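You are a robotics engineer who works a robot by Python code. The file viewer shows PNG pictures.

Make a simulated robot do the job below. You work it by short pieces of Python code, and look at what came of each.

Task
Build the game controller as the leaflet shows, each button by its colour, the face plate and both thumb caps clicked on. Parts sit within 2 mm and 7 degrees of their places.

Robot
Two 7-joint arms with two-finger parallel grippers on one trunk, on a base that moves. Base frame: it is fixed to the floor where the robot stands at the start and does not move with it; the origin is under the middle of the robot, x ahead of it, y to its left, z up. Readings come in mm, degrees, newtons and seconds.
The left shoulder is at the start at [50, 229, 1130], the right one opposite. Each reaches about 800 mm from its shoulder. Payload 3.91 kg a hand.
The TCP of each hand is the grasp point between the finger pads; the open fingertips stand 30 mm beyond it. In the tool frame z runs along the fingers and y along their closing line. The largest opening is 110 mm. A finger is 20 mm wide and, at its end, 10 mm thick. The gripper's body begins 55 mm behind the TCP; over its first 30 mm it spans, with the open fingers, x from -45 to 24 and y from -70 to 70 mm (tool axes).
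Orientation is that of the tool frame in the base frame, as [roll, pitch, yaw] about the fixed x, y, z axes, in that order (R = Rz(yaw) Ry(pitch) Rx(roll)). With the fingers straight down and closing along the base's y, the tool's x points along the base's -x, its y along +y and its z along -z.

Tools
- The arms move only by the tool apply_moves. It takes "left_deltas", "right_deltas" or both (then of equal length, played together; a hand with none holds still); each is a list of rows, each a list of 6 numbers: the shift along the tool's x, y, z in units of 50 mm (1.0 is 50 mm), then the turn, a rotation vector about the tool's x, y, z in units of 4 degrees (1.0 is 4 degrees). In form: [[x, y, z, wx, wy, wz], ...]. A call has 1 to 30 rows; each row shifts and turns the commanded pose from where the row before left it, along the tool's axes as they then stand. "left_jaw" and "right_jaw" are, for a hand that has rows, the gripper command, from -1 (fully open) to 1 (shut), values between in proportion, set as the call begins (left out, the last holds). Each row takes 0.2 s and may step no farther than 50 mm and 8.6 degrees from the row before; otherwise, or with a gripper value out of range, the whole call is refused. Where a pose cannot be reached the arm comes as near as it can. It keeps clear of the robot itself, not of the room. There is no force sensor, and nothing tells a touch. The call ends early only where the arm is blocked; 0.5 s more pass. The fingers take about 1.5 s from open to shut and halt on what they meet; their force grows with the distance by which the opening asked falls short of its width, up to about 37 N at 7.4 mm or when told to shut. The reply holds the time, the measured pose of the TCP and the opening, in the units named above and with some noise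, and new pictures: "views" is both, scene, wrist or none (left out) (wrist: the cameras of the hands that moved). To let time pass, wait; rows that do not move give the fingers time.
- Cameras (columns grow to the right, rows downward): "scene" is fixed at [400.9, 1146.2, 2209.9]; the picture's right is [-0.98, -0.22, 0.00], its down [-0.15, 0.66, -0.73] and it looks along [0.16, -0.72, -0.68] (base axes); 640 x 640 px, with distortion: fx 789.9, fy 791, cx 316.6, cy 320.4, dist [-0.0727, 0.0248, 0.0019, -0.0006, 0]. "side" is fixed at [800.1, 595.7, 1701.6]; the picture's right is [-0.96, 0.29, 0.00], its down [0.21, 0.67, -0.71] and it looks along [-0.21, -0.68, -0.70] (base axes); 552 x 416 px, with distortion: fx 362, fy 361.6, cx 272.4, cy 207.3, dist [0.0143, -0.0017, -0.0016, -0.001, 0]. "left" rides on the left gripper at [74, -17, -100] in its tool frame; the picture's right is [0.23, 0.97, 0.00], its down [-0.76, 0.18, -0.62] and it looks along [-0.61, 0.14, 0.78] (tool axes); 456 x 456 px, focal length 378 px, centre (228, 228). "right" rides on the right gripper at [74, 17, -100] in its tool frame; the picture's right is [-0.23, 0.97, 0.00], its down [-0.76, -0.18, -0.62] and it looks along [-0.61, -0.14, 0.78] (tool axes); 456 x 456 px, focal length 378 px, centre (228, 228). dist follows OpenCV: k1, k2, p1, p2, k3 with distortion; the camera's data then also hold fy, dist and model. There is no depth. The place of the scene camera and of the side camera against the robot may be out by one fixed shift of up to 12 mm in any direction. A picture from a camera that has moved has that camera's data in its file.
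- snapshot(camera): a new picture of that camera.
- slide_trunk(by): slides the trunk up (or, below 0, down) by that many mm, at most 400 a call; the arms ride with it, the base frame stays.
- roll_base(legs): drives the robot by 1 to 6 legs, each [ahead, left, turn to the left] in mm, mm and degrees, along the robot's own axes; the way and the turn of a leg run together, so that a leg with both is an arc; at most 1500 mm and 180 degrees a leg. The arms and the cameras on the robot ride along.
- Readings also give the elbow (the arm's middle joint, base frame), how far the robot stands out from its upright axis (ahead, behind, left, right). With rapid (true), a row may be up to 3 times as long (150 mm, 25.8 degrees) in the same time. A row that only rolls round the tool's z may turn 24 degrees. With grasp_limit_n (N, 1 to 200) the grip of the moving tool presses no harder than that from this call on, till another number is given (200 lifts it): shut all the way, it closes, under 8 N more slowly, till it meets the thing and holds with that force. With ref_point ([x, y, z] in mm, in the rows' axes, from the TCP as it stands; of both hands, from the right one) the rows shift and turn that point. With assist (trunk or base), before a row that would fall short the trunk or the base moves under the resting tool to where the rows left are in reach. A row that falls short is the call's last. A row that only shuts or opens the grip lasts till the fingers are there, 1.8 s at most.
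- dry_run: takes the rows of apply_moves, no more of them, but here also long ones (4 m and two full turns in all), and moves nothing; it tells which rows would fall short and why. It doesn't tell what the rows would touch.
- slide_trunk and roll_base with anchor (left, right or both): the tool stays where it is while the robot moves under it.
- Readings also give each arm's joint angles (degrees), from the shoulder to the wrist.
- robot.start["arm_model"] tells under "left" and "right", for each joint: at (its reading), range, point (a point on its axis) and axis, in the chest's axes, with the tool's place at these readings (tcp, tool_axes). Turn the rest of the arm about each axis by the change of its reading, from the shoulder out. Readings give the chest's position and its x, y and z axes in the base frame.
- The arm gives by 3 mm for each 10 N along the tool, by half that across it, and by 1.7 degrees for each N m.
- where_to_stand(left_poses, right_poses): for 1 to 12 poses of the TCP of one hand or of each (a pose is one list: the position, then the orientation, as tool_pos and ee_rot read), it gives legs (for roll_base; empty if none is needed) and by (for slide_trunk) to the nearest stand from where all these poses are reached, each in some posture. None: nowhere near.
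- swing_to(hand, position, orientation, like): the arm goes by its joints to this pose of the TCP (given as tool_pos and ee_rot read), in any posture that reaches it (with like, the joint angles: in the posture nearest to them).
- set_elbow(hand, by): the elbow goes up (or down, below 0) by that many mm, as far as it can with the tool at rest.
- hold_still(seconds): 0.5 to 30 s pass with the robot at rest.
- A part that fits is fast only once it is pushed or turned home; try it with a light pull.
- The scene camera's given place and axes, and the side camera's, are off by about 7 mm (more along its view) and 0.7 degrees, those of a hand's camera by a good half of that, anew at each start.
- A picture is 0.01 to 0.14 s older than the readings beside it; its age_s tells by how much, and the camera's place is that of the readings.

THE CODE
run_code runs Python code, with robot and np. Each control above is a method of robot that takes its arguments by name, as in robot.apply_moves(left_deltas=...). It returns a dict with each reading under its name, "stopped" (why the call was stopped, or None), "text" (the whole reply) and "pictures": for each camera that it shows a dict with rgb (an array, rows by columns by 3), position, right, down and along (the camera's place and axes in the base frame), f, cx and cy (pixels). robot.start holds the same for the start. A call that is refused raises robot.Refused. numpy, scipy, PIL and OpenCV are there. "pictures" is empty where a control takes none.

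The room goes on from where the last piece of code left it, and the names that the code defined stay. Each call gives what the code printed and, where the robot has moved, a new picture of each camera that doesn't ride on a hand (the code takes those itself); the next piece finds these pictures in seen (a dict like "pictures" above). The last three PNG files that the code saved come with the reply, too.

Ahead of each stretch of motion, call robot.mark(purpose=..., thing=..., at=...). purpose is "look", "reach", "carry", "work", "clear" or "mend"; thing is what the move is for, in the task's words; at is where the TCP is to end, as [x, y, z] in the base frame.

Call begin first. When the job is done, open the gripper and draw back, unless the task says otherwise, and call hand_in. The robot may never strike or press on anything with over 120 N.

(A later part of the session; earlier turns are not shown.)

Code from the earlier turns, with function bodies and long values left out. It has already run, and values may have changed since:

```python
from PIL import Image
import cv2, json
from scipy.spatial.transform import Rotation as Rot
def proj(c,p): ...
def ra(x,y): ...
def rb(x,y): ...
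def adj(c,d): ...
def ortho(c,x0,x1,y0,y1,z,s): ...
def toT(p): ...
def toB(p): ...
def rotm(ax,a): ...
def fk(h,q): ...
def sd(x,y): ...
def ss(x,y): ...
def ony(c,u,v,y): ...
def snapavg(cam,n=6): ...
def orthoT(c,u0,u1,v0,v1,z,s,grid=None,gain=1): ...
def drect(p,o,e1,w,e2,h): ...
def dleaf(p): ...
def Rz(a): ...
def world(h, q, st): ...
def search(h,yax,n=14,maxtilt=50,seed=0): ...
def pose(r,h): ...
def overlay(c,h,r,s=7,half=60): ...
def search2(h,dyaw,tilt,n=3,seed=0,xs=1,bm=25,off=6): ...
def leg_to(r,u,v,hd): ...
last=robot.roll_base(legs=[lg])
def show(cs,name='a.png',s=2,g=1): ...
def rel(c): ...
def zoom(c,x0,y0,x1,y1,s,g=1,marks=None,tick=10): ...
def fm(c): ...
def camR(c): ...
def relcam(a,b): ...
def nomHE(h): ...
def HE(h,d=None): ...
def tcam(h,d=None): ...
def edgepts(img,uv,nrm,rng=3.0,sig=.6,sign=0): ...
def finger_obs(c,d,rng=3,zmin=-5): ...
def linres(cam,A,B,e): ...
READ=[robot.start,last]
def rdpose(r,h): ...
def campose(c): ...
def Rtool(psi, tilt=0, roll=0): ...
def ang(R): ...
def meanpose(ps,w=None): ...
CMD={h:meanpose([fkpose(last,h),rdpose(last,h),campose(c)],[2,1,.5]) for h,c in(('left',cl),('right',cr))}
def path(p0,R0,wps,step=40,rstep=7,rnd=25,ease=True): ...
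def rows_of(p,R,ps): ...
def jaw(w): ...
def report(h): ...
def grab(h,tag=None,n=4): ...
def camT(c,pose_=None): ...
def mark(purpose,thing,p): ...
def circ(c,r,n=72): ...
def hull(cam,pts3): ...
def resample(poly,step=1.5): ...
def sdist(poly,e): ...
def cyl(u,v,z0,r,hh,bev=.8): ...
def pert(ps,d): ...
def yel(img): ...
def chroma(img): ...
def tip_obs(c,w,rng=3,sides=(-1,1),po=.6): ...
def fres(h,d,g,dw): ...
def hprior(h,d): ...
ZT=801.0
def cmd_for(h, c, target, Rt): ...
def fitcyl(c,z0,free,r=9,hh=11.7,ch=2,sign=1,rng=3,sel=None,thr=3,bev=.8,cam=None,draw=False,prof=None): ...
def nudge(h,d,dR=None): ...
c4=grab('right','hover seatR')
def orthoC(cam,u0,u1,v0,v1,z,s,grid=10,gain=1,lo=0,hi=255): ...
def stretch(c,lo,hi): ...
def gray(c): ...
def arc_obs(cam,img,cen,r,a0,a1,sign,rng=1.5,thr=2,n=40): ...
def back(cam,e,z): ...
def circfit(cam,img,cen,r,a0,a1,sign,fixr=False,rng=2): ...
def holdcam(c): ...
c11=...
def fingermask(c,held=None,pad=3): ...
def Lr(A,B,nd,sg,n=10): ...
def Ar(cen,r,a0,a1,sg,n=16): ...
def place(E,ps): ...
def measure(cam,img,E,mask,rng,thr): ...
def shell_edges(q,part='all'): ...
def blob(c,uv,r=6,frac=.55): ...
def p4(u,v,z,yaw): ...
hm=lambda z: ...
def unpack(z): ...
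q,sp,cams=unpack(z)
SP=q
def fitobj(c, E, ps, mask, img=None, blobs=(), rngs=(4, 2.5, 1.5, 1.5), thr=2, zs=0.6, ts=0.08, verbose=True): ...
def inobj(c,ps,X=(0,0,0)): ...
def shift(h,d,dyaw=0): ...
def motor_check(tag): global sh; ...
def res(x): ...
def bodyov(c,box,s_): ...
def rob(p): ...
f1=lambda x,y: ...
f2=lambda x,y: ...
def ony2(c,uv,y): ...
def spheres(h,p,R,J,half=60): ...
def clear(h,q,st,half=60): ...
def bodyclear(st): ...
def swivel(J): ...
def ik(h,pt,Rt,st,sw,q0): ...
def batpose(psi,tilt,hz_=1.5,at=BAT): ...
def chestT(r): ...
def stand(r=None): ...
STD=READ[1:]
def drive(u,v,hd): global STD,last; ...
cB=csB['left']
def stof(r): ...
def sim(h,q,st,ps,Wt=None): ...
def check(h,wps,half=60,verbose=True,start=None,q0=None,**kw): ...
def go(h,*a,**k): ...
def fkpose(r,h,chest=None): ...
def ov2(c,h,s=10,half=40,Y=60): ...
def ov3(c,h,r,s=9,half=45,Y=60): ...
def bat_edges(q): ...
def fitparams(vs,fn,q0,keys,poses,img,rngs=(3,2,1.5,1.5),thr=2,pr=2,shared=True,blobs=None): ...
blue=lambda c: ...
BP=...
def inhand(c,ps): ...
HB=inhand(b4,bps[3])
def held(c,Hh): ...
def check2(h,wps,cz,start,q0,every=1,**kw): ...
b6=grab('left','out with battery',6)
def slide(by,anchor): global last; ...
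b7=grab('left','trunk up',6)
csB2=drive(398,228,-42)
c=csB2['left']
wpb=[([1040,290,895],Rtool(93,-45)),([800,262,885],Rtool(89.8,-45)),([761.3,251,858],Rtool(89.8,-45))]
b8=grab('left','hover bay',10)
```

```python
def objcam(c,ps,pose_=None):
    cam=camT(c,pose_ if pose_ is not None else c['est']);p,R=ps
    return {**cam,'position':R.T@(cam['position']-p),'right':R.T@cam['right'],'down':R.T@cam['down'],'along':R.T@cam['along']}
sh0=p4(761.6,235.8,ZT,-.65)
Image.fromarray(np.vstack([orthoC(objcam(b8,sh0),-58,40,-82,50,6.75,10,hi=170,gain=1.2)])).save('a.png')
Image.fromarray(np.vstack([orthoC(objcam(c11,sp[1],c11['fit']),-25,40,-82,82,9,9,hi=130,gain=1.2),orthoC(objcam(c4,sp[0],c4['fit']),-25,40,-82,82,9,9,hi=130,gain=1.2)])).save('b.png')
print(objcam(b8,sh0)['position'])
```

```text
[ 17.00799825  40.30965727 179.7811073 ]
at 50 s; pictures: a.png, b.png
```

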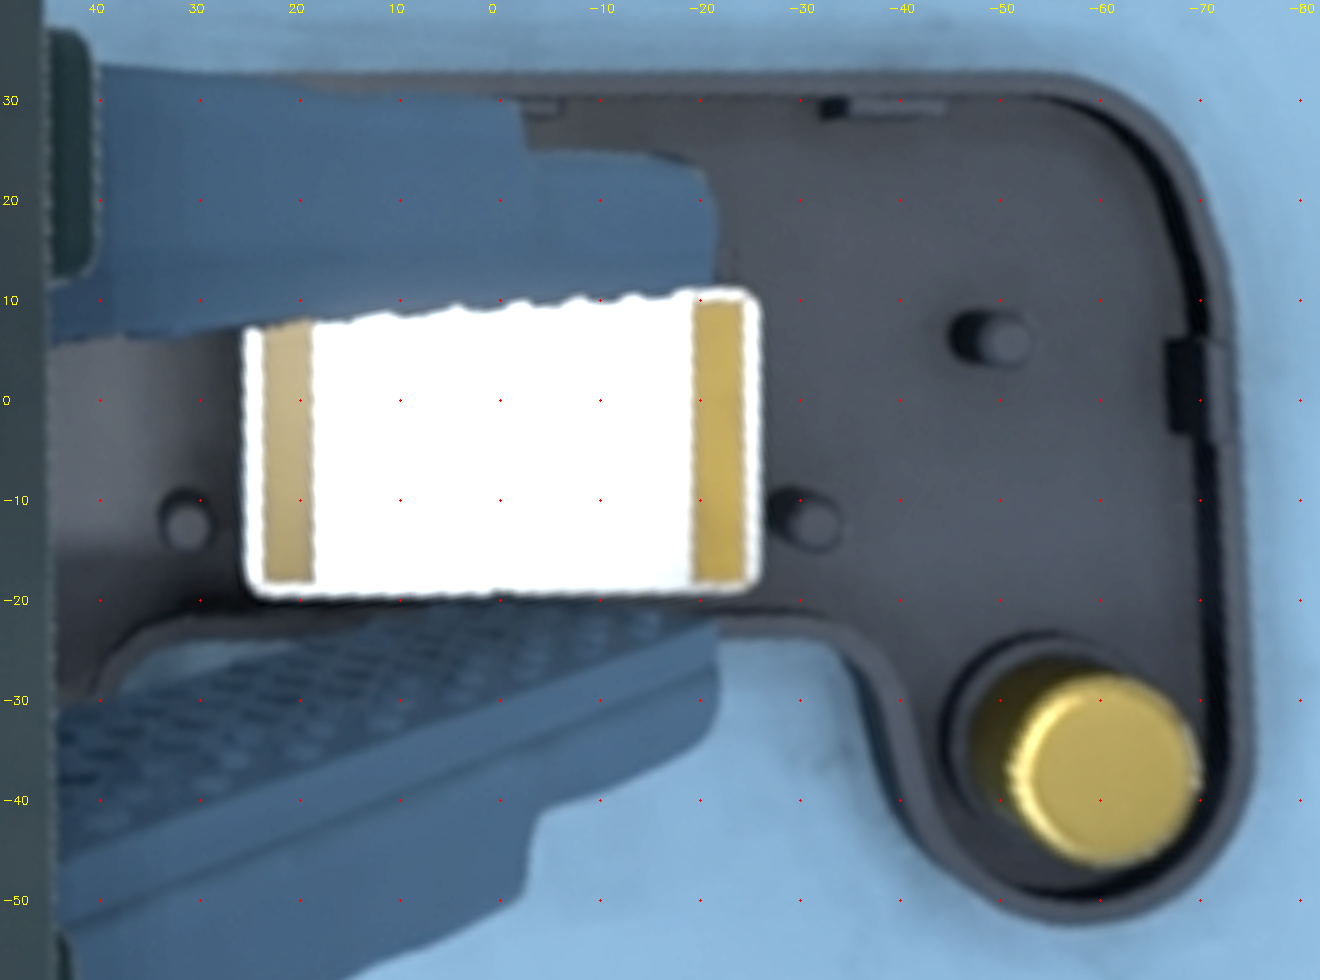

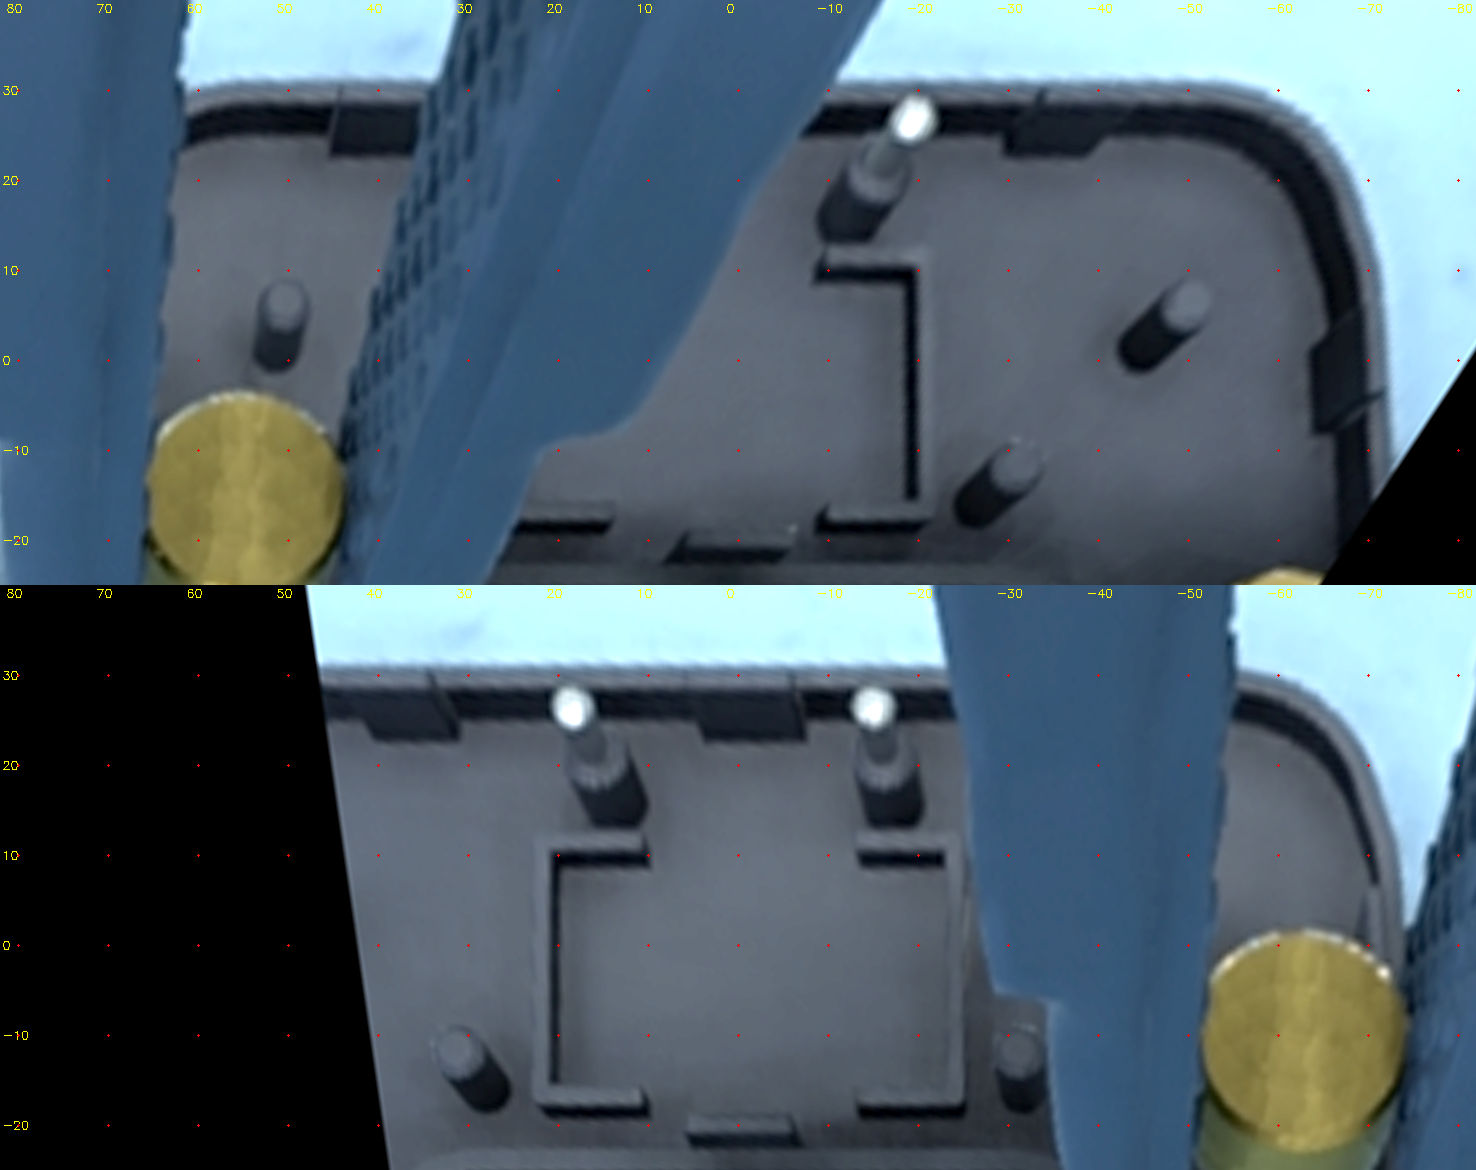

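```python
def shell_top(q=None):
    q=q or SP;zw=q['zw'];X=[1,0,0];E=[Lr([q['ab'],-52,zw],[q['ab'],52,zw],X,1,50),Lr([q['af'],-29,zw],[q['af'],29,zw],X,-1,30)]
    for s in(-1,1):
        E+=[Ar([q['ag'],s*q['bg'],zw],q['Ro'],*((165,268) if s<0 else (92,195)),1,26)]
    return np.vstack(E)
def posts(cam_o,which=((-11.8,31.2),(-11.8,-31.2),(6.2,-50.3),(6.2,50.3))):
    E=[]
    for a,b in which:
        d=cam_o[:2]-[a,b]
        if np.linalg.norm(d)>25:
            az=np.degrees(np.arctan2(d[1],d[0]));E.append(Ar([a,b,8.8],2.45,az-70,az+70,-1,10))
        else: E.append(Ar([a,b,8.8],2.45,0,330,-1,12))
    return np.vstack(E)
def batmask(c,H_,pad=3):
    box=np.array([[a,b,z] for a in(-13.5,13.5) for b in(-22.3,22.3) for z in(0,6)])@H_[1].T+H_[0];return fingermask(c,box,pad)
def bat_check(c,sh):
    E=np.vstack([shell_top(),posts(objcam(c,sh)['position'])])
    sh=fitobj(c,E,sh,batmask(c,HB,2),zs=1.2,ts=.15);pts_=c['pts']
    pb=fitobj(c,bat_edges(BP),held(c,HB),fingermask(c),img=lambda:0,ts=1,zs=.5) if False else fitobj(c,bat_edges(BP),held(c,HB),fingermask(c),img=blue(c),ts=1,zs=.4,verbose=False)
    c['pts']=pts_
    m=sh[1].T@(held(c,HB)[0]-sh[0]);m2=sh[1].T@(pb[0]-sh[0]);e=Rot.from_matrix(sh[1].T@held(c,HB)[1]).as_euler('ZYX',degrees=True);e2=Rot.from_matrix(sh[1].T@pb[1]).as_euler('ZYX',degrees=True)
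    print('battery in shell',m.round(2),e.round(2),'refit',m2.round(2),e2.round(2),'corner',inobj(c,sh,[-10,0,30]).round(2));return sh,m,e
sh,m,e=bat_check(b8,sh0)
Image.fromarray(zoom(b8,130,25,360,300,4,1.6,b8['pts'])).save('a.png')
```

```text
fit n 76 rms 0.51 pose [761.03 236.25 801.57] [-0.01  0.03  1.08] sig [0.06 0.11 0.31 0.26 0.14 0.07]
battery in shell [-0.81  5.14 23.18] [-0.72  0.26 -1.47] refit [-0.94  5.07 23.2 ] [-0.44  0.14 -1.53] corner [-0.68  4.76 26.46]
at 50 s; pictures: a.png
```

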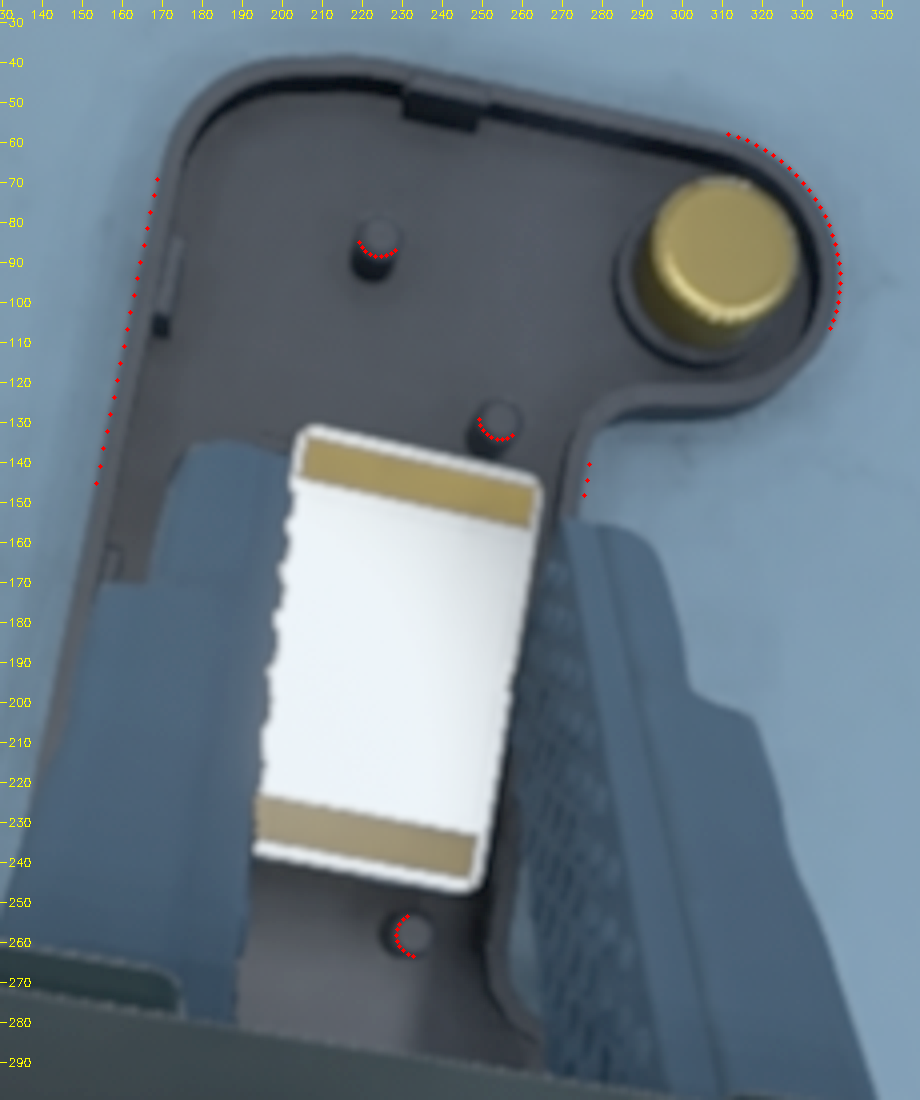

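```python
E=np.vstack([shell_top(),posts(objcam(b8,sh0)['position'])]);cam=camT(b8,b8['est']);mk=batmask(b8,HB,2)
e,n,ok=measure(cam,gray(b8),place(E,sh0),mk,4,2);r=((e-proj(cam,place(E,sh0)[:,:3]))*n).sum(1)
for a,rr in zip(E[ok],r[ok]): print(a[:2].round(0),round(rr,1),end=' ')
```

```text
[ 33. -52.] -0.4 [ 33. -50.] -0.3 [ 33. -48.] -0.4 [ 33. -46.] -0.2 [ 33. -44.] -0.2 [ 33. -41.] -0.1 [ 33. -39.] -0.3 [ 33. -37.] -0.4 [ 33. -35.] -0.4 [ 33. -33.] -0.4 [ 33. -31.] -0.4 [ 33. -29.] -0.4 [ 33. -27.] -0.4 [ 33. -24.] -0.4 [ 33. -22.] -0.4 [ 33. -20.] -0.5 [ 33. -18.] -0.5 [ 33. -16.] -0.5 [ 33. -14.] -0.6 [ 33. -12.] -0.5 [-24. -29.] -0.1 [-24. -27.] 0.1 [-24. -25.] -0.3 [-24.  29.] -0.5 [-52. -54.] -0.3 [-53. -55.] -0.1 [-53. -56.] -0.3 [-53. -57.] -0.4 [-53. -59.] -0.5 [-53. -60.] -0.6 [-53. -61.] -0.6 [-52. -63.] -0.6 [-52. -64.] -0.5 [-52. -65.] -0.6 [-51. -66.] -0.7 [-51. -67.] -0.9 [-50. -69.] -0.7 [-49. -70.] -0.8 [-48. -71.] -0.9 [-47. -71.] -1.0 [-46. -72.] -1.0 [-45. -73.] -1.1 [-44. -74.] -1.1 [-43. -74.] -1.1 [-42. -75.] -1.1 [-41. -75.] -1.1 [-39. -76.] -1.1 [-38. -76.] -1.1 [-37. -76.] -1.0 [-36. -76.] -1.1 [-10.  29.] -2.1 [-10.  30.] -2.2 [-10.  30.] -2.2 [-9. 31.] -2.2 [-9. 32.] -2.3 [-10.  32.] -2.1 [-10.  33.] -2.0 [-10.  33.] -1.8 [-11.  34.] -1.4 [-12.  34.] -1.1 [ -9. -31.] -2.1 [ -9. -31.] -1.8 [-10. -30.] -0.7 [-10. -29.] -0.5 [-11. -29.] -0.8 [-11. -29.] -0.7 [-12. -29.] 1.0 [-13. -29.] 0.7 [-13. -29.] 0.4 [-14. -30.] 0.0 [  9. -50.] -2.0 [  8. -49.] -1.6 [  8. -49.] 0.4 [  7. -48.] 1.1 [  7. -48.] 1.5 [  6. -48.] 1.9 [  6. -48.] 2.0 [  5. -48.] 1.8 [  4. -49.] 0.1 [  4. -49.] -0.2
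at 50 s; pictures: none, as the robot has not moved
```

```python
POST=[np.array([-11.8,31.2,9]),np.array([-11.8,-31.2,9]),np.array([6.2,-50.3,9])]
oc=objcam(b8,sh0);clicks=proj(oc,[[-12.3,31.3,6.75],[-12.3,-31.6,6.75],[6.0,-50.9,6.75]])
def patch(oc,g,X,r=5,s=4):
    t=np.arange(-r*s,r*s+1)/s;A,B=np.meshgrid(t,t,indexing='ij');uv=proj(oc,np.stack([X[0]+A,X[1]+B,np.full_like(A,X[2])],-1).reshape(-1,3)).reshape(*A.shape,2).astype(np.float32)
    return cv2.remap(g,uv[...,0],uv[...,1],cv2.INTER_CUBIC)
def track(T,oc,g,X,r,sr=3,s=4):
    I=patch(oc,g,X,r+sr,s);m=cv2.matchTemplate(I,T,cv2.TM_CCOEFF_NORMED);i,j=np.unravel_index(m.argmax(),m.shape)
    def sub(a,b,c): return 0.5*(a-c)/(a-2*b+c)
    di=sub(*m[i-1:i+2,j]) if 0<i<m.shape[0]-1 else 0;dj=sub(*m[i,j-1:j+2]) if 0<j<m.shape[1]-1 else 0
    return proj(oc,X+np.array([(i+di)/s-sr,(j+dj)/s-sr,0]))[0],m.max()
TP=[patch(oc,gray(b8),back(oc,uv,9)[0],3.5) for uv in clicks]
def bat_check(c,sh,bl=None):
    if bl is None:
        sh=fitobj(c,shell_top(),sh,batmask(c,HB,2),zs=1,ts=.1,verbose=False);oc=objcam(c,sh);tr=[track(T,oc,gray(c),X,3.5,1.5) for T,X in zip(TP,POST)];print([round(float(t[1]),2) for t in tr])
        bl=[(X,t[0]) for X,t in zip(POST,tr) if t[1]>.75]
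    sh=fitobj(c,shell_top(),sh,batmask(c,HB,2),zs=1.2,ts=.1,blobs=bl);pts_=c['pts']
    print('   post res',[(proj(objcam(c,sh),X)[0]-uv).round(1) for X,uv in bl])
    pb=fitobj(c,bat_edges(BP),held(c,HB),fingermask(c),img=blue(c),ts=1,zs=.4,verbose=False);c['pts']=pts_
    m=sh[1].T@(held(c,HB)[0]-sh[0]);m2=sh[1].T@(pb[0]-sh[0]);e=Rot.from_matrix(sh[1].T@held(c,HB)[1]).as_euler('ZYX',degrees=True);e2=Rot.from_matrix(sh[1].T@pb[1]).as_euler('ZYX',degrees=True)
    print('battery in shell',m.round(2),e.round(2),'refit',m2.round(2),e2.round(2),'corner',inobj(c,sh,[-10,0,30]).round(2));return sh,m,e
sh,m,e=bat_check(b8,sh0,list(zip(POST,clicks)))
go('left',[shift('left',[-m[0]*.8,-m[1],9.5-m[2]],-e[0])],step=8,post=1)
b9=grab('left','near bay',8);sh,m,e=bat_check(b9,sh)
Image.fromarray(zoom(b9,130,25,360,300,4,1.6,b9['pts'])).save('a.png')
```

```text
fit n 50 rms 0.11 pose [761.41 236.08 800.43] [-0.51 -0.01  0.01] sig [0.05 0.1  0.17 0.09 0.09 0.08]
   post res [array([0.1, 0.1]), array([-0.2, -0.1]), array([-0.,  0.])]
battery in shell [-1.21  4.87 24.41] [-0.22  0.32 -0.41] refit [-1.34  4.8  24.42] [ 0.06  0.2  -0.47] corner [-1.08  4.43 27.68]
t 51.5 stopped None w 24.9 q [-50.8, 49.4, 6.3, 126.2, -110.5, 31.9, -45.8] chest [ 398.8  226.2 1232.4]
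  cmd [762.3 251.1 843.1] [ 90.02 -45.    -0.  ] | fk-cmd [-0.2 -0.2 -2.2] [-0.02 -0.29  0.17] | rd-cmd [-0.6 -1.4 -1.7] [ 0.08 -0.3   0.1 ]
  clear leaf 145.0 wall 393.0 tab 46.0 sw -2
[0.79, 0.98, 0.98]
  fit n 48 rms 0.12 pose [761.46 236.28 799.96] [-0.52 -0.04  0.01] sig [0.07 0.09 0.16 0.09 0.09 0.09]
   post res [array([ 0.2, -0.1]), array([-0., -0.]), array([0. , 0.3])]
battery in shell [0.09 0.26 9.54] [-0.17  0.33 -0.41] refit [-0.04  0.19  9.54] [ 0.14  0.17 -0.49] corner [ 0.22 -0.18 12.8 ]
at 52 s; pictures: scene, side, a.png
```

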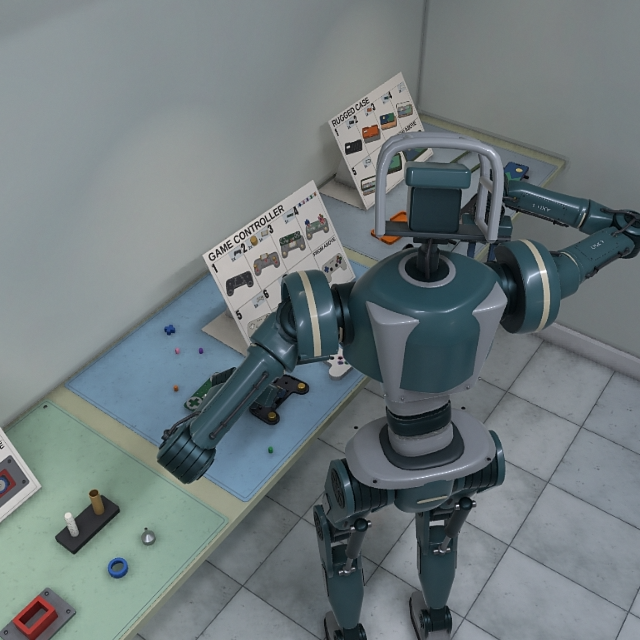

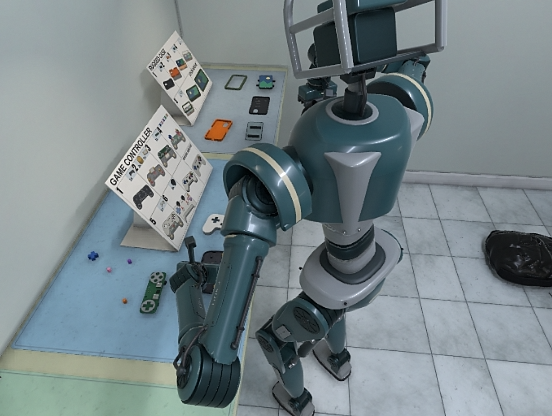

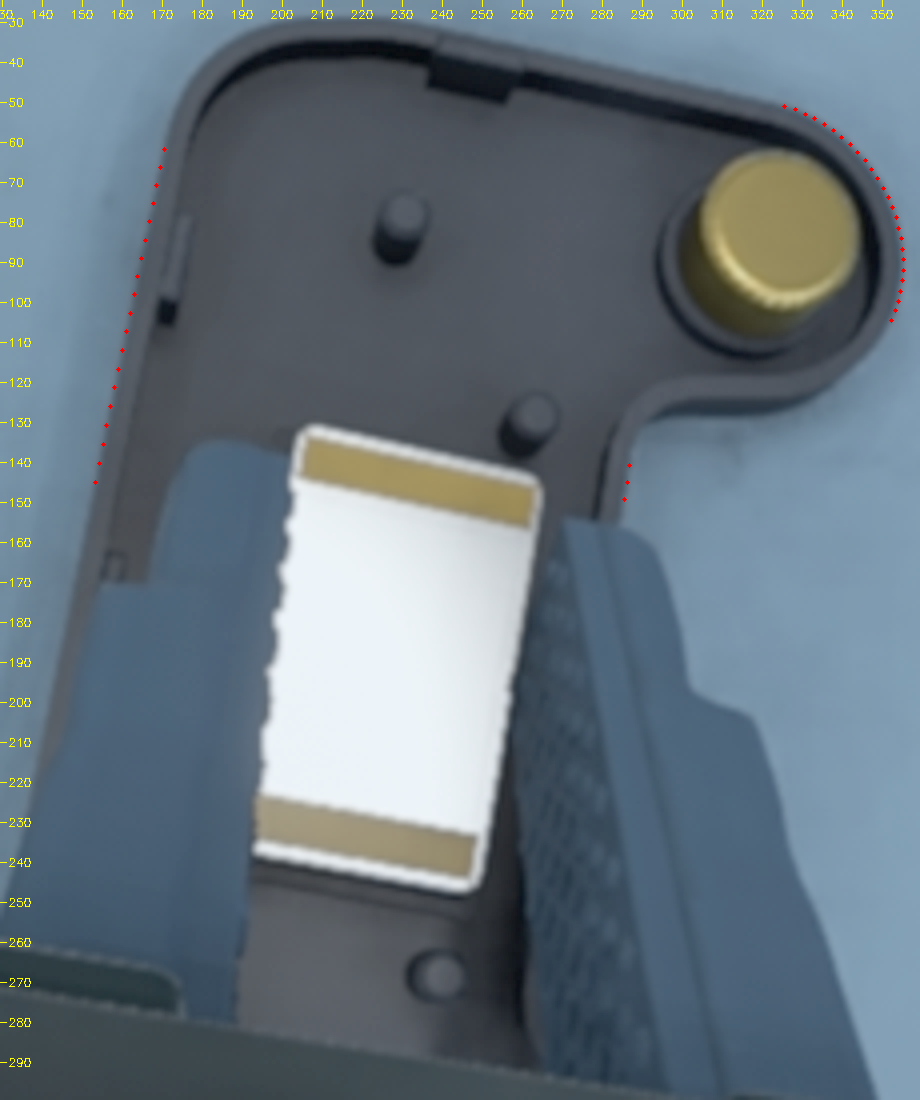

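```python
go('left',[shift('left',[0,-.15,-3.6])],step=2,post=1,ease=False)
b10=grab('left','at bay',8);sh,m,e=bat_check(b10,sh)
if abs(m[0])<.4 and abs(m[1])<.45 and m[2]<6.6:
    mark('clear','battery',[775,262,875])
    go('left',[],w=33,post=1)
    b11=grab('left','battery released',8)
    sh=fitobj(b11,shell_top(),sh,fingermask(b11),zs=1.2,ts=.1)
    pb=fitobj(b11,bat_edges(BP),(sh[0]+[0,0,2.5],sh[1]),fingermask(b11),img=blue(b11),ts=2,zs=3)
    print(sh[1].T@(pb[0]-sh[0]),Rot.from_matrix(sh[1].T@pb[1]).as_euler('ZYX',degrees=True))
    Image.fromarray(np.hstack([zoom(b,160,105,320,285,5,1.6) for b in(b10,b11)])).save('a.png')
```

```text
t 52.2 stopped None w 24.9 q [-50.5, 49.3, 5.8, 125.8, -110.4, 31.7, -46.2] chest [ 398.8  226.3 1232.4]
  cmd [762.3 251.  839.5] [ 90.02 -45.    -0.  ] | fk-cmd [-0.6 -0.4 -0.9] [-0.05 -0.32  0.2 ] | rd-cmd [-1.3 -0.3  0. ] [ 0.08 -0.3   0.1 ]
  clear leaf 144.0 wall 394.0 tab 43.0 sw -2
[0.79, 0.99, 0.98]
  fit n 50 rms 0.11 pose [761.4  236.16 800.53] [-0.5  -0.01 -0.05] sig [0.06 0.08 0.16 0.11 0.09 0.09]
   post res [array([ 0.3, -0.1]), array([-0. , -0.1]), array([0.1, 0.1])]
battery in shell [-0.16  0.65  6.83] [-0.21  0.33 -0.38] refit [-0.29  0.58  6.83] [ 0.08  0.18 -0.44] corner [-0.02  0.21 10.1 ]
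at 52 s; pictures: scene, side
```

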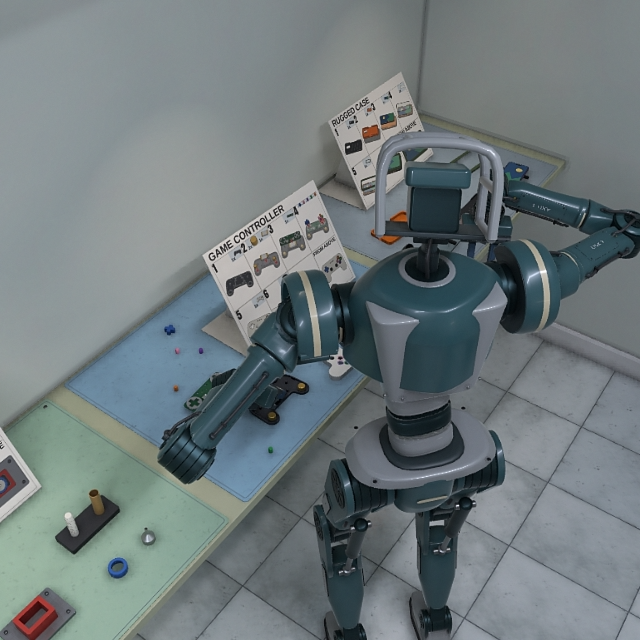

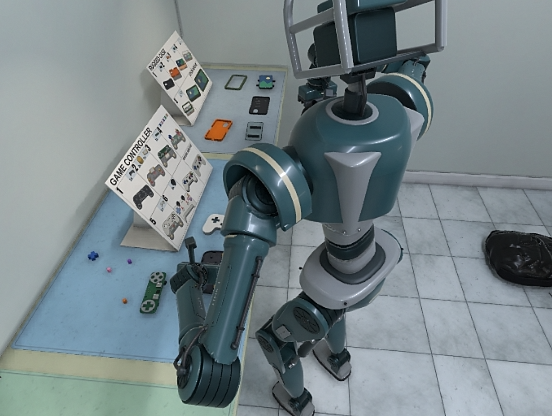

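```python
go('left',[shift('left',[.2,-.6,-.7])],post=1)
b10=grab('left','at bay',8);sh,m,e=bat_check(b10,sh)
def release_bat():
    global b11,sh,pb
    mark('clear','battery',[775,262,875])
    go('left',[],w=33,post=1)
    b11=grab('left','battery released',8)
    sh=fitobj(b11,shell_top(),sh,fingermask(b11),zs=1.2,ts=.1)
    pb=fitobj(b11,bat_edges(BP),(sh[0]+[0,0,2.5],sh[1]),fingermask(b11),img=blue(b11),ts=2,zs=3)
    print(sh[1].T@(pb[0]-sh[0]),Rot.from_matrix(sh[1].T@pb[1]).as_euler('ZYX',degrees=True))
    Image.fromarray(np.hstack([zoom(b,160,105,320,285,5,1.6) for b in(b10,b11)])).save('a.png')
if abs(m[0]-.06)<.4 and abs(m[1])<.42: release_bat()
```

```text
t 53.0 stopped None w 24.9 q [-50.4, 48.8, 5.8, 126.1, -111.9, 32.0, -45.1] chest [ 398.6  226.3 1232.4]
  cmd [762.5 250.4 838.8] [ 90.02 -45.    -0.  ] | fk-cmd [-0.8 -0.4 -0.1] [ 0.02 -0.1  -0.18] | rd-cmd [-1.7  0.1  0.6] [-0.12 -0.1  -0.3 ]
  clear leaf 145.0 wall 395.0 tab 44.0 sw -3
[0.79, 0.98, 0.98]
  fit n 50 rms 0.1 pose [761.36 235.97 800.65] [-0.29 -0.04 -0.04] sig [0.05 0.08 0.14 0.09 0.1  0.07]
   post res [array([ 0.1, -0.1]), array([-0.1, -0. ]), array([0. , 0.4])]
battery in shell [-0.18  0.47  6.64] [-0.15  0.06 -0.14] refit [-0.33  0.41  6.66] [ 0.07 -0.02 -0.15] corner [-0.06  0.01  9.91]
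at 53 s; pictures: scene, side
```

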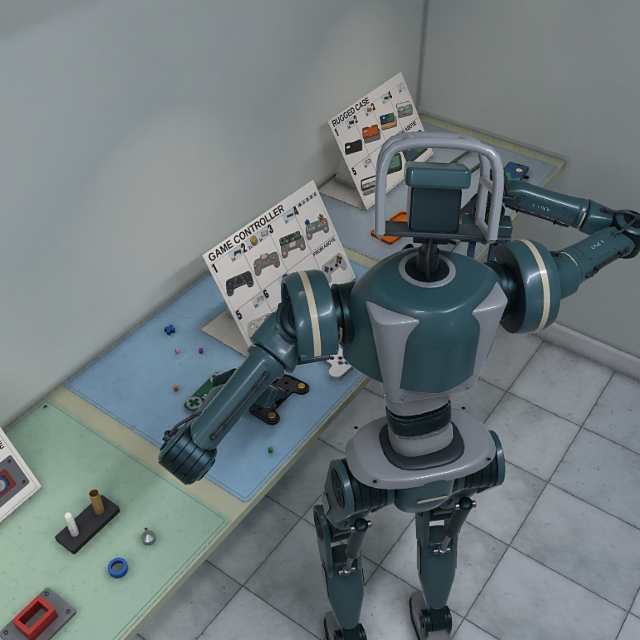

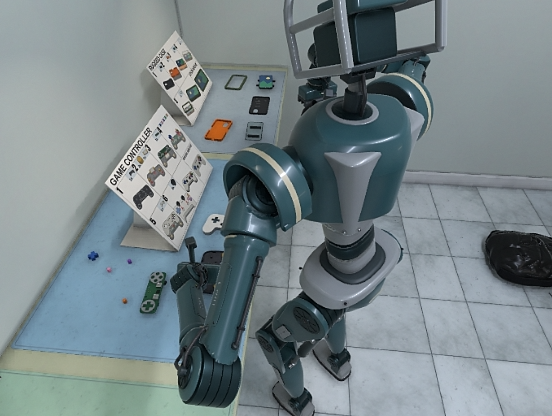

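```python
go('left',[shift('left',[0,-.1,2.0])],post=1)
b10=grab('left','at bay',8);sh,m,e=bat_check(b10,sh)
if abs(m[0]-.06)<.4 and abs(m[1])<.42: release_bat()
```

```text
t 53.5 stopped None w 24.9 q [-50.3, 48.7, 5.9, 126.2, -112.3, 32.3, -44.6] chest [ 398.9  226.2 1232.3]
  cmd [762.5 250.3 840.8] [ 90.02 -45.    -0.  ] | fk-cmd [-0.2 -0.5 -1.9] [ 0.18  0.06 -0.15] | rd-cmd [-1.4 -1.4 -0.9] [ 0.08  0.   -0.3 ]
  clear leaf 144.0 wall 394.0 tab 44.0 sw -3
[0.78, 0.98, 0.99]
  fit n 50 rms 0.09 pose [761.64 235.5  800.68] [-0.44 -0.05 -0.04] sig [0.05 0.08 0.14 0.09 0.09 0.08]
   post res [array([ 0.2, -0. ]), array([-0.1, -0. ]), array([0., 0.])]
battery in shell [0.25 0.31 6.9 ] [ 0.14  0.1  -0.  ] refit [0.12 0.25 6.92] [ 0.41 -0.01 -0.06] corner [ 0.37 -0.15 10.17]
t 54.1 stopped None w 32.9 q [-50.4, 48.7, 6.1, 126.4, -112.4, 32.4, -44.5] chest [ 398.8  226.3 1232.4]
  cmd [762.5 250.3 840.8] [ 90.02 -45.    -0.  ] | fk-cmd [-0.  -0.7 -0.6] [ 0.04  0.04 -0.29] | rd-cmd [-1.8 -1.2  0.8] [ 0.08 -0.   -0.4 ]
  clear leaf 144.0 wall 394.0 tab 45.0 sw -3
  fit n 49 rms 0.09 pose [761.19 236.02 800.64] [-0.34 -0.06 -0.03] sig [0.08 0.18 0.18 0.1  0.1  0.12]
  fit n 84 rms 0.07 pose [761.36 235.49 803.75] [-1.26 -0.28  0.33] sig [0.1  0.12 0.38 0.63 0.8  0.17]
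[ 0.17655788 -0.52846082  3.10907482] [-0.92207236 -0.22467771  0.36280914]
at 54 s; pictures: scene, side, a.png
```

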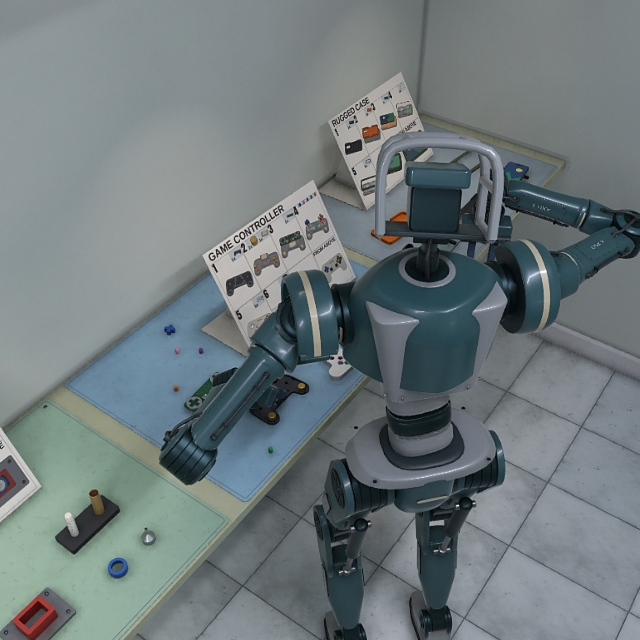

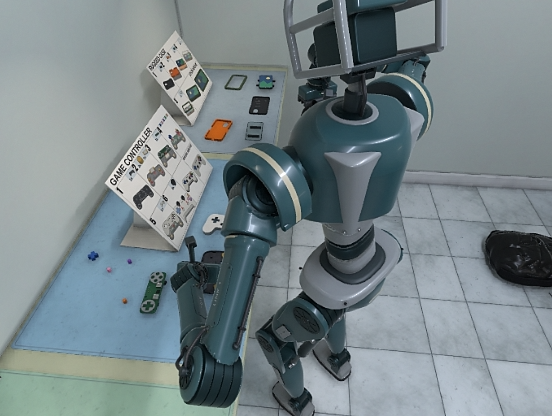

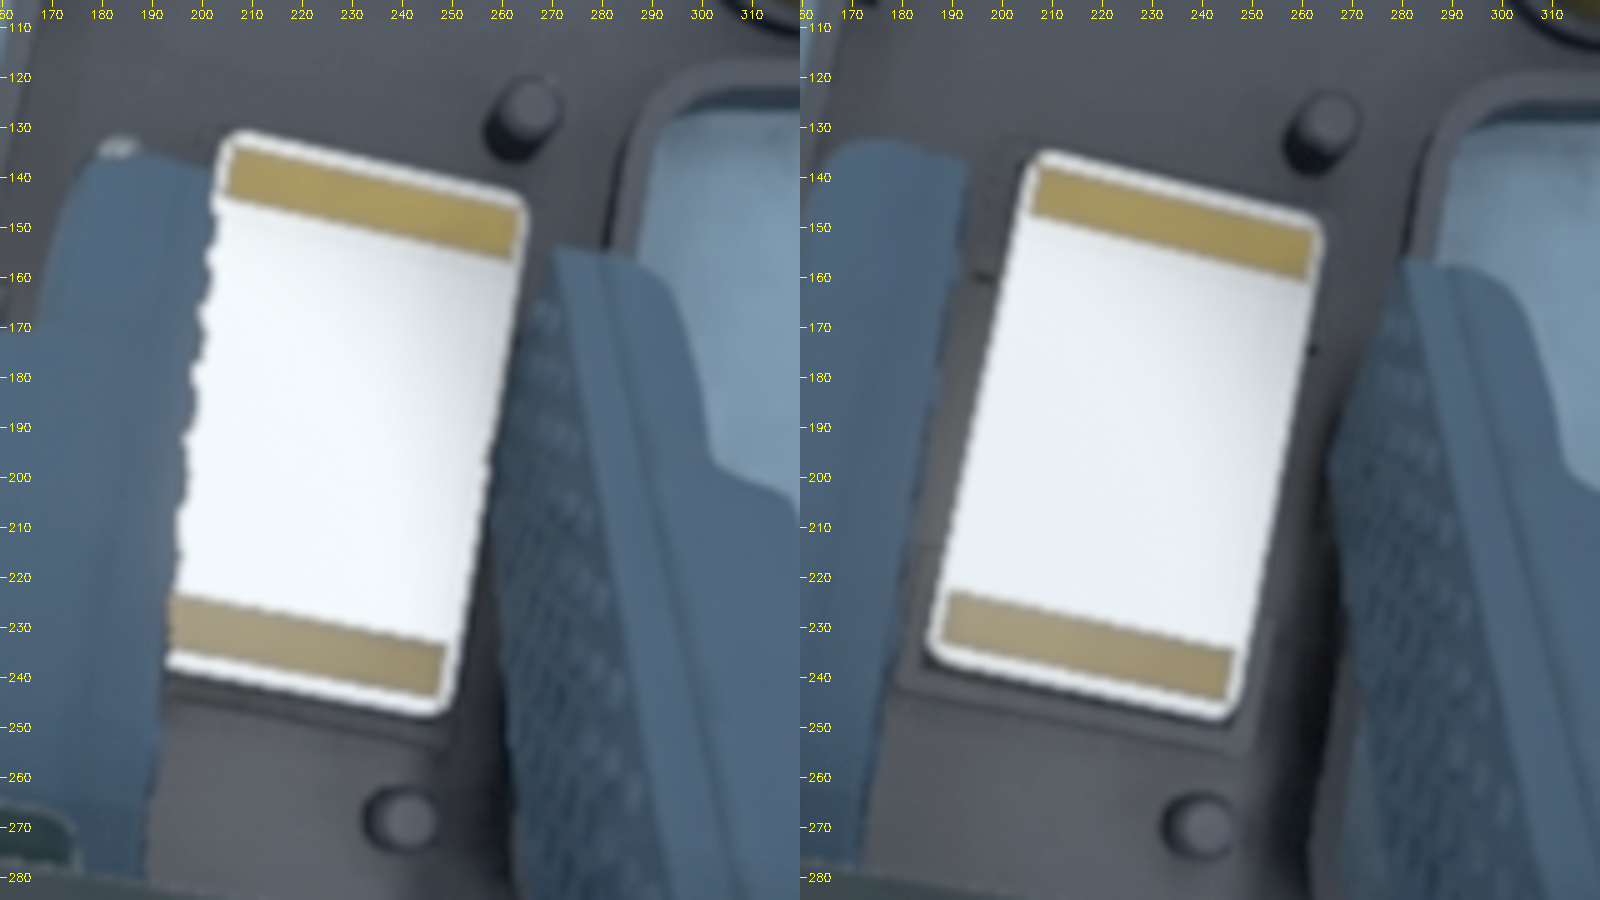

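```python
go('left',[([764,253,856],Rtool(90,-44)),([790,262,875],Rtool(90,-36))],rnd=8)
b12=grab('left','above battery',6)
mark('reach','circuit board',[902,324,838])
go('left',[([850,285,886],Rtool(91,-16)),([902,304,885],Rtool(93))],w=64,post=1,rstep=8)
p1=grab('left','hover pcb',12);show([p1,b12],s=2,g=1.4)
```

```text
t 55.2 stopped None w 32.9 q [-51.0, 54.2, 15.5, 131.8, -116.2, 45.5, -31.2] chest [ 398.8  226.2 1232.4]
  cmd [790. 262. 875.] [ 90. -36.   0.] | fk-cmd [-0.5  0.4 -0. ] [0.16 0.17 0.02] | rd-cmd [-2.1  0.4  0.2] [0.2 0.2 0.2]
  clear leaf 145.0 wall 366.0 tab 91.0 sw -5
t 57.1 stopped None w 64.1 q [-6.6, 71.9, -12.8, 116.3, -115.1, 81.3, -15.8] chest [ 398.9  226.3 1232.4]
  cmd [902. 304. 885.] [93. -0.  0.] | fk-cmd [ 1.2 -1.1  1.6] [ 0.03  0.01 -0.02] | rd-cmd [ 0.5 -1.5  1.5] [ 0.   0.  -0.1]
  clear leaf 55.0 wall 252.0 tab 134.0 sw -5
at 57 s; pictures: scene, side, a.png
```

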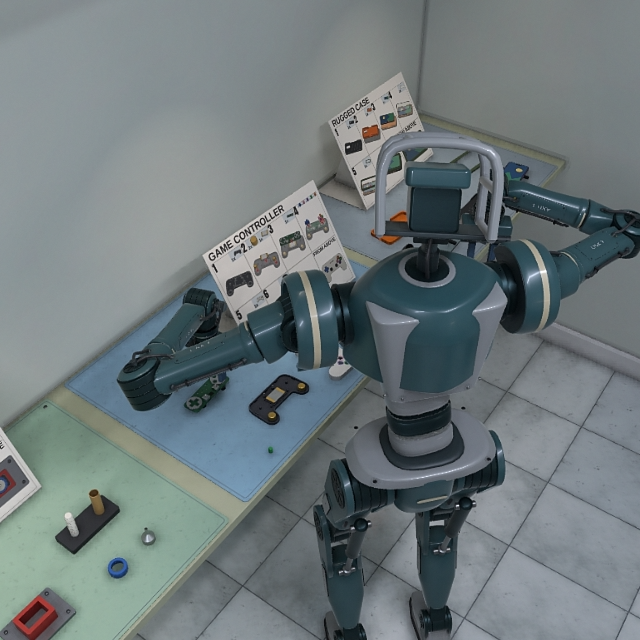

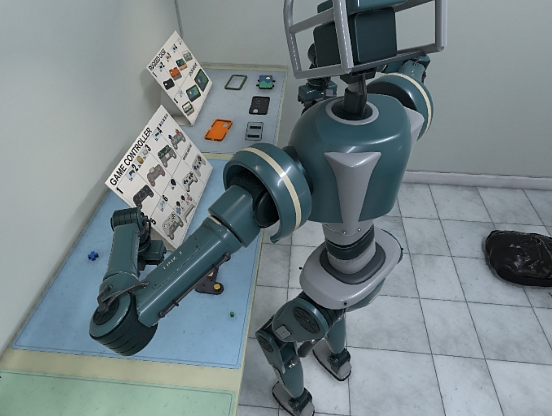

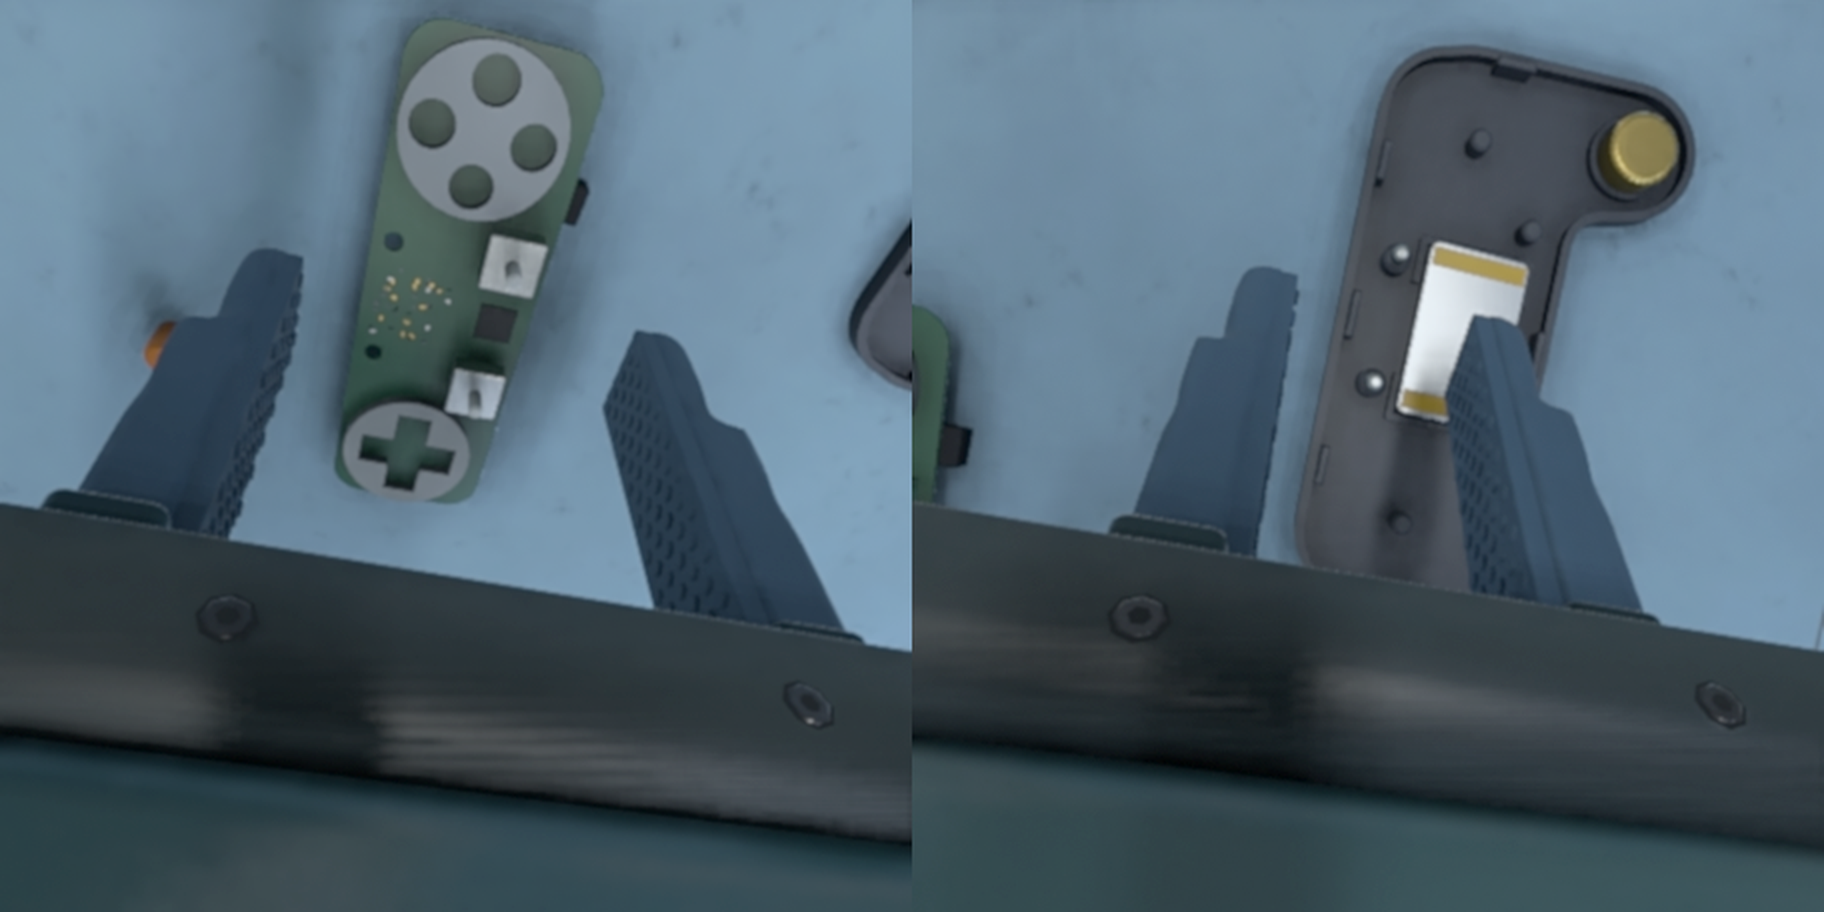

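```python
Image.fromarray(zoom(p1,150,0,320,260,6,1.4)).save('a.png')
cam=camT(p1)
for zz in(809,812,815):
    hs=back(cam,[(196.6,120.6),(186.3,175.6)],zz);print(zz,hs.round(1),np.linalg.norm(hs[0]-hs[1]))
Image.fromarray(np.vstack([orthoC(cam,870,935,250,400,812,9,gain=1.4),orthoC(camT(cB),870,935,250,400,812,9,gain=1.4)])).save('b.png')
print(cam['position'])
```

```text
809 [[919.3 307.9 809. ]
 [917.4 340.3 809. ]] 32.42340733592159
812 [[919.4 306.6 812. ]
 [917.5 338.5 812. ]] 31.883620378963858
815 [[919.5 305.3 815. ]
 [917.7 336.6 815. ]] 31.343833422006178
[924.97130185 230.34394331 989.20113445]
at 57 s; pictures: a.png, b.png
```

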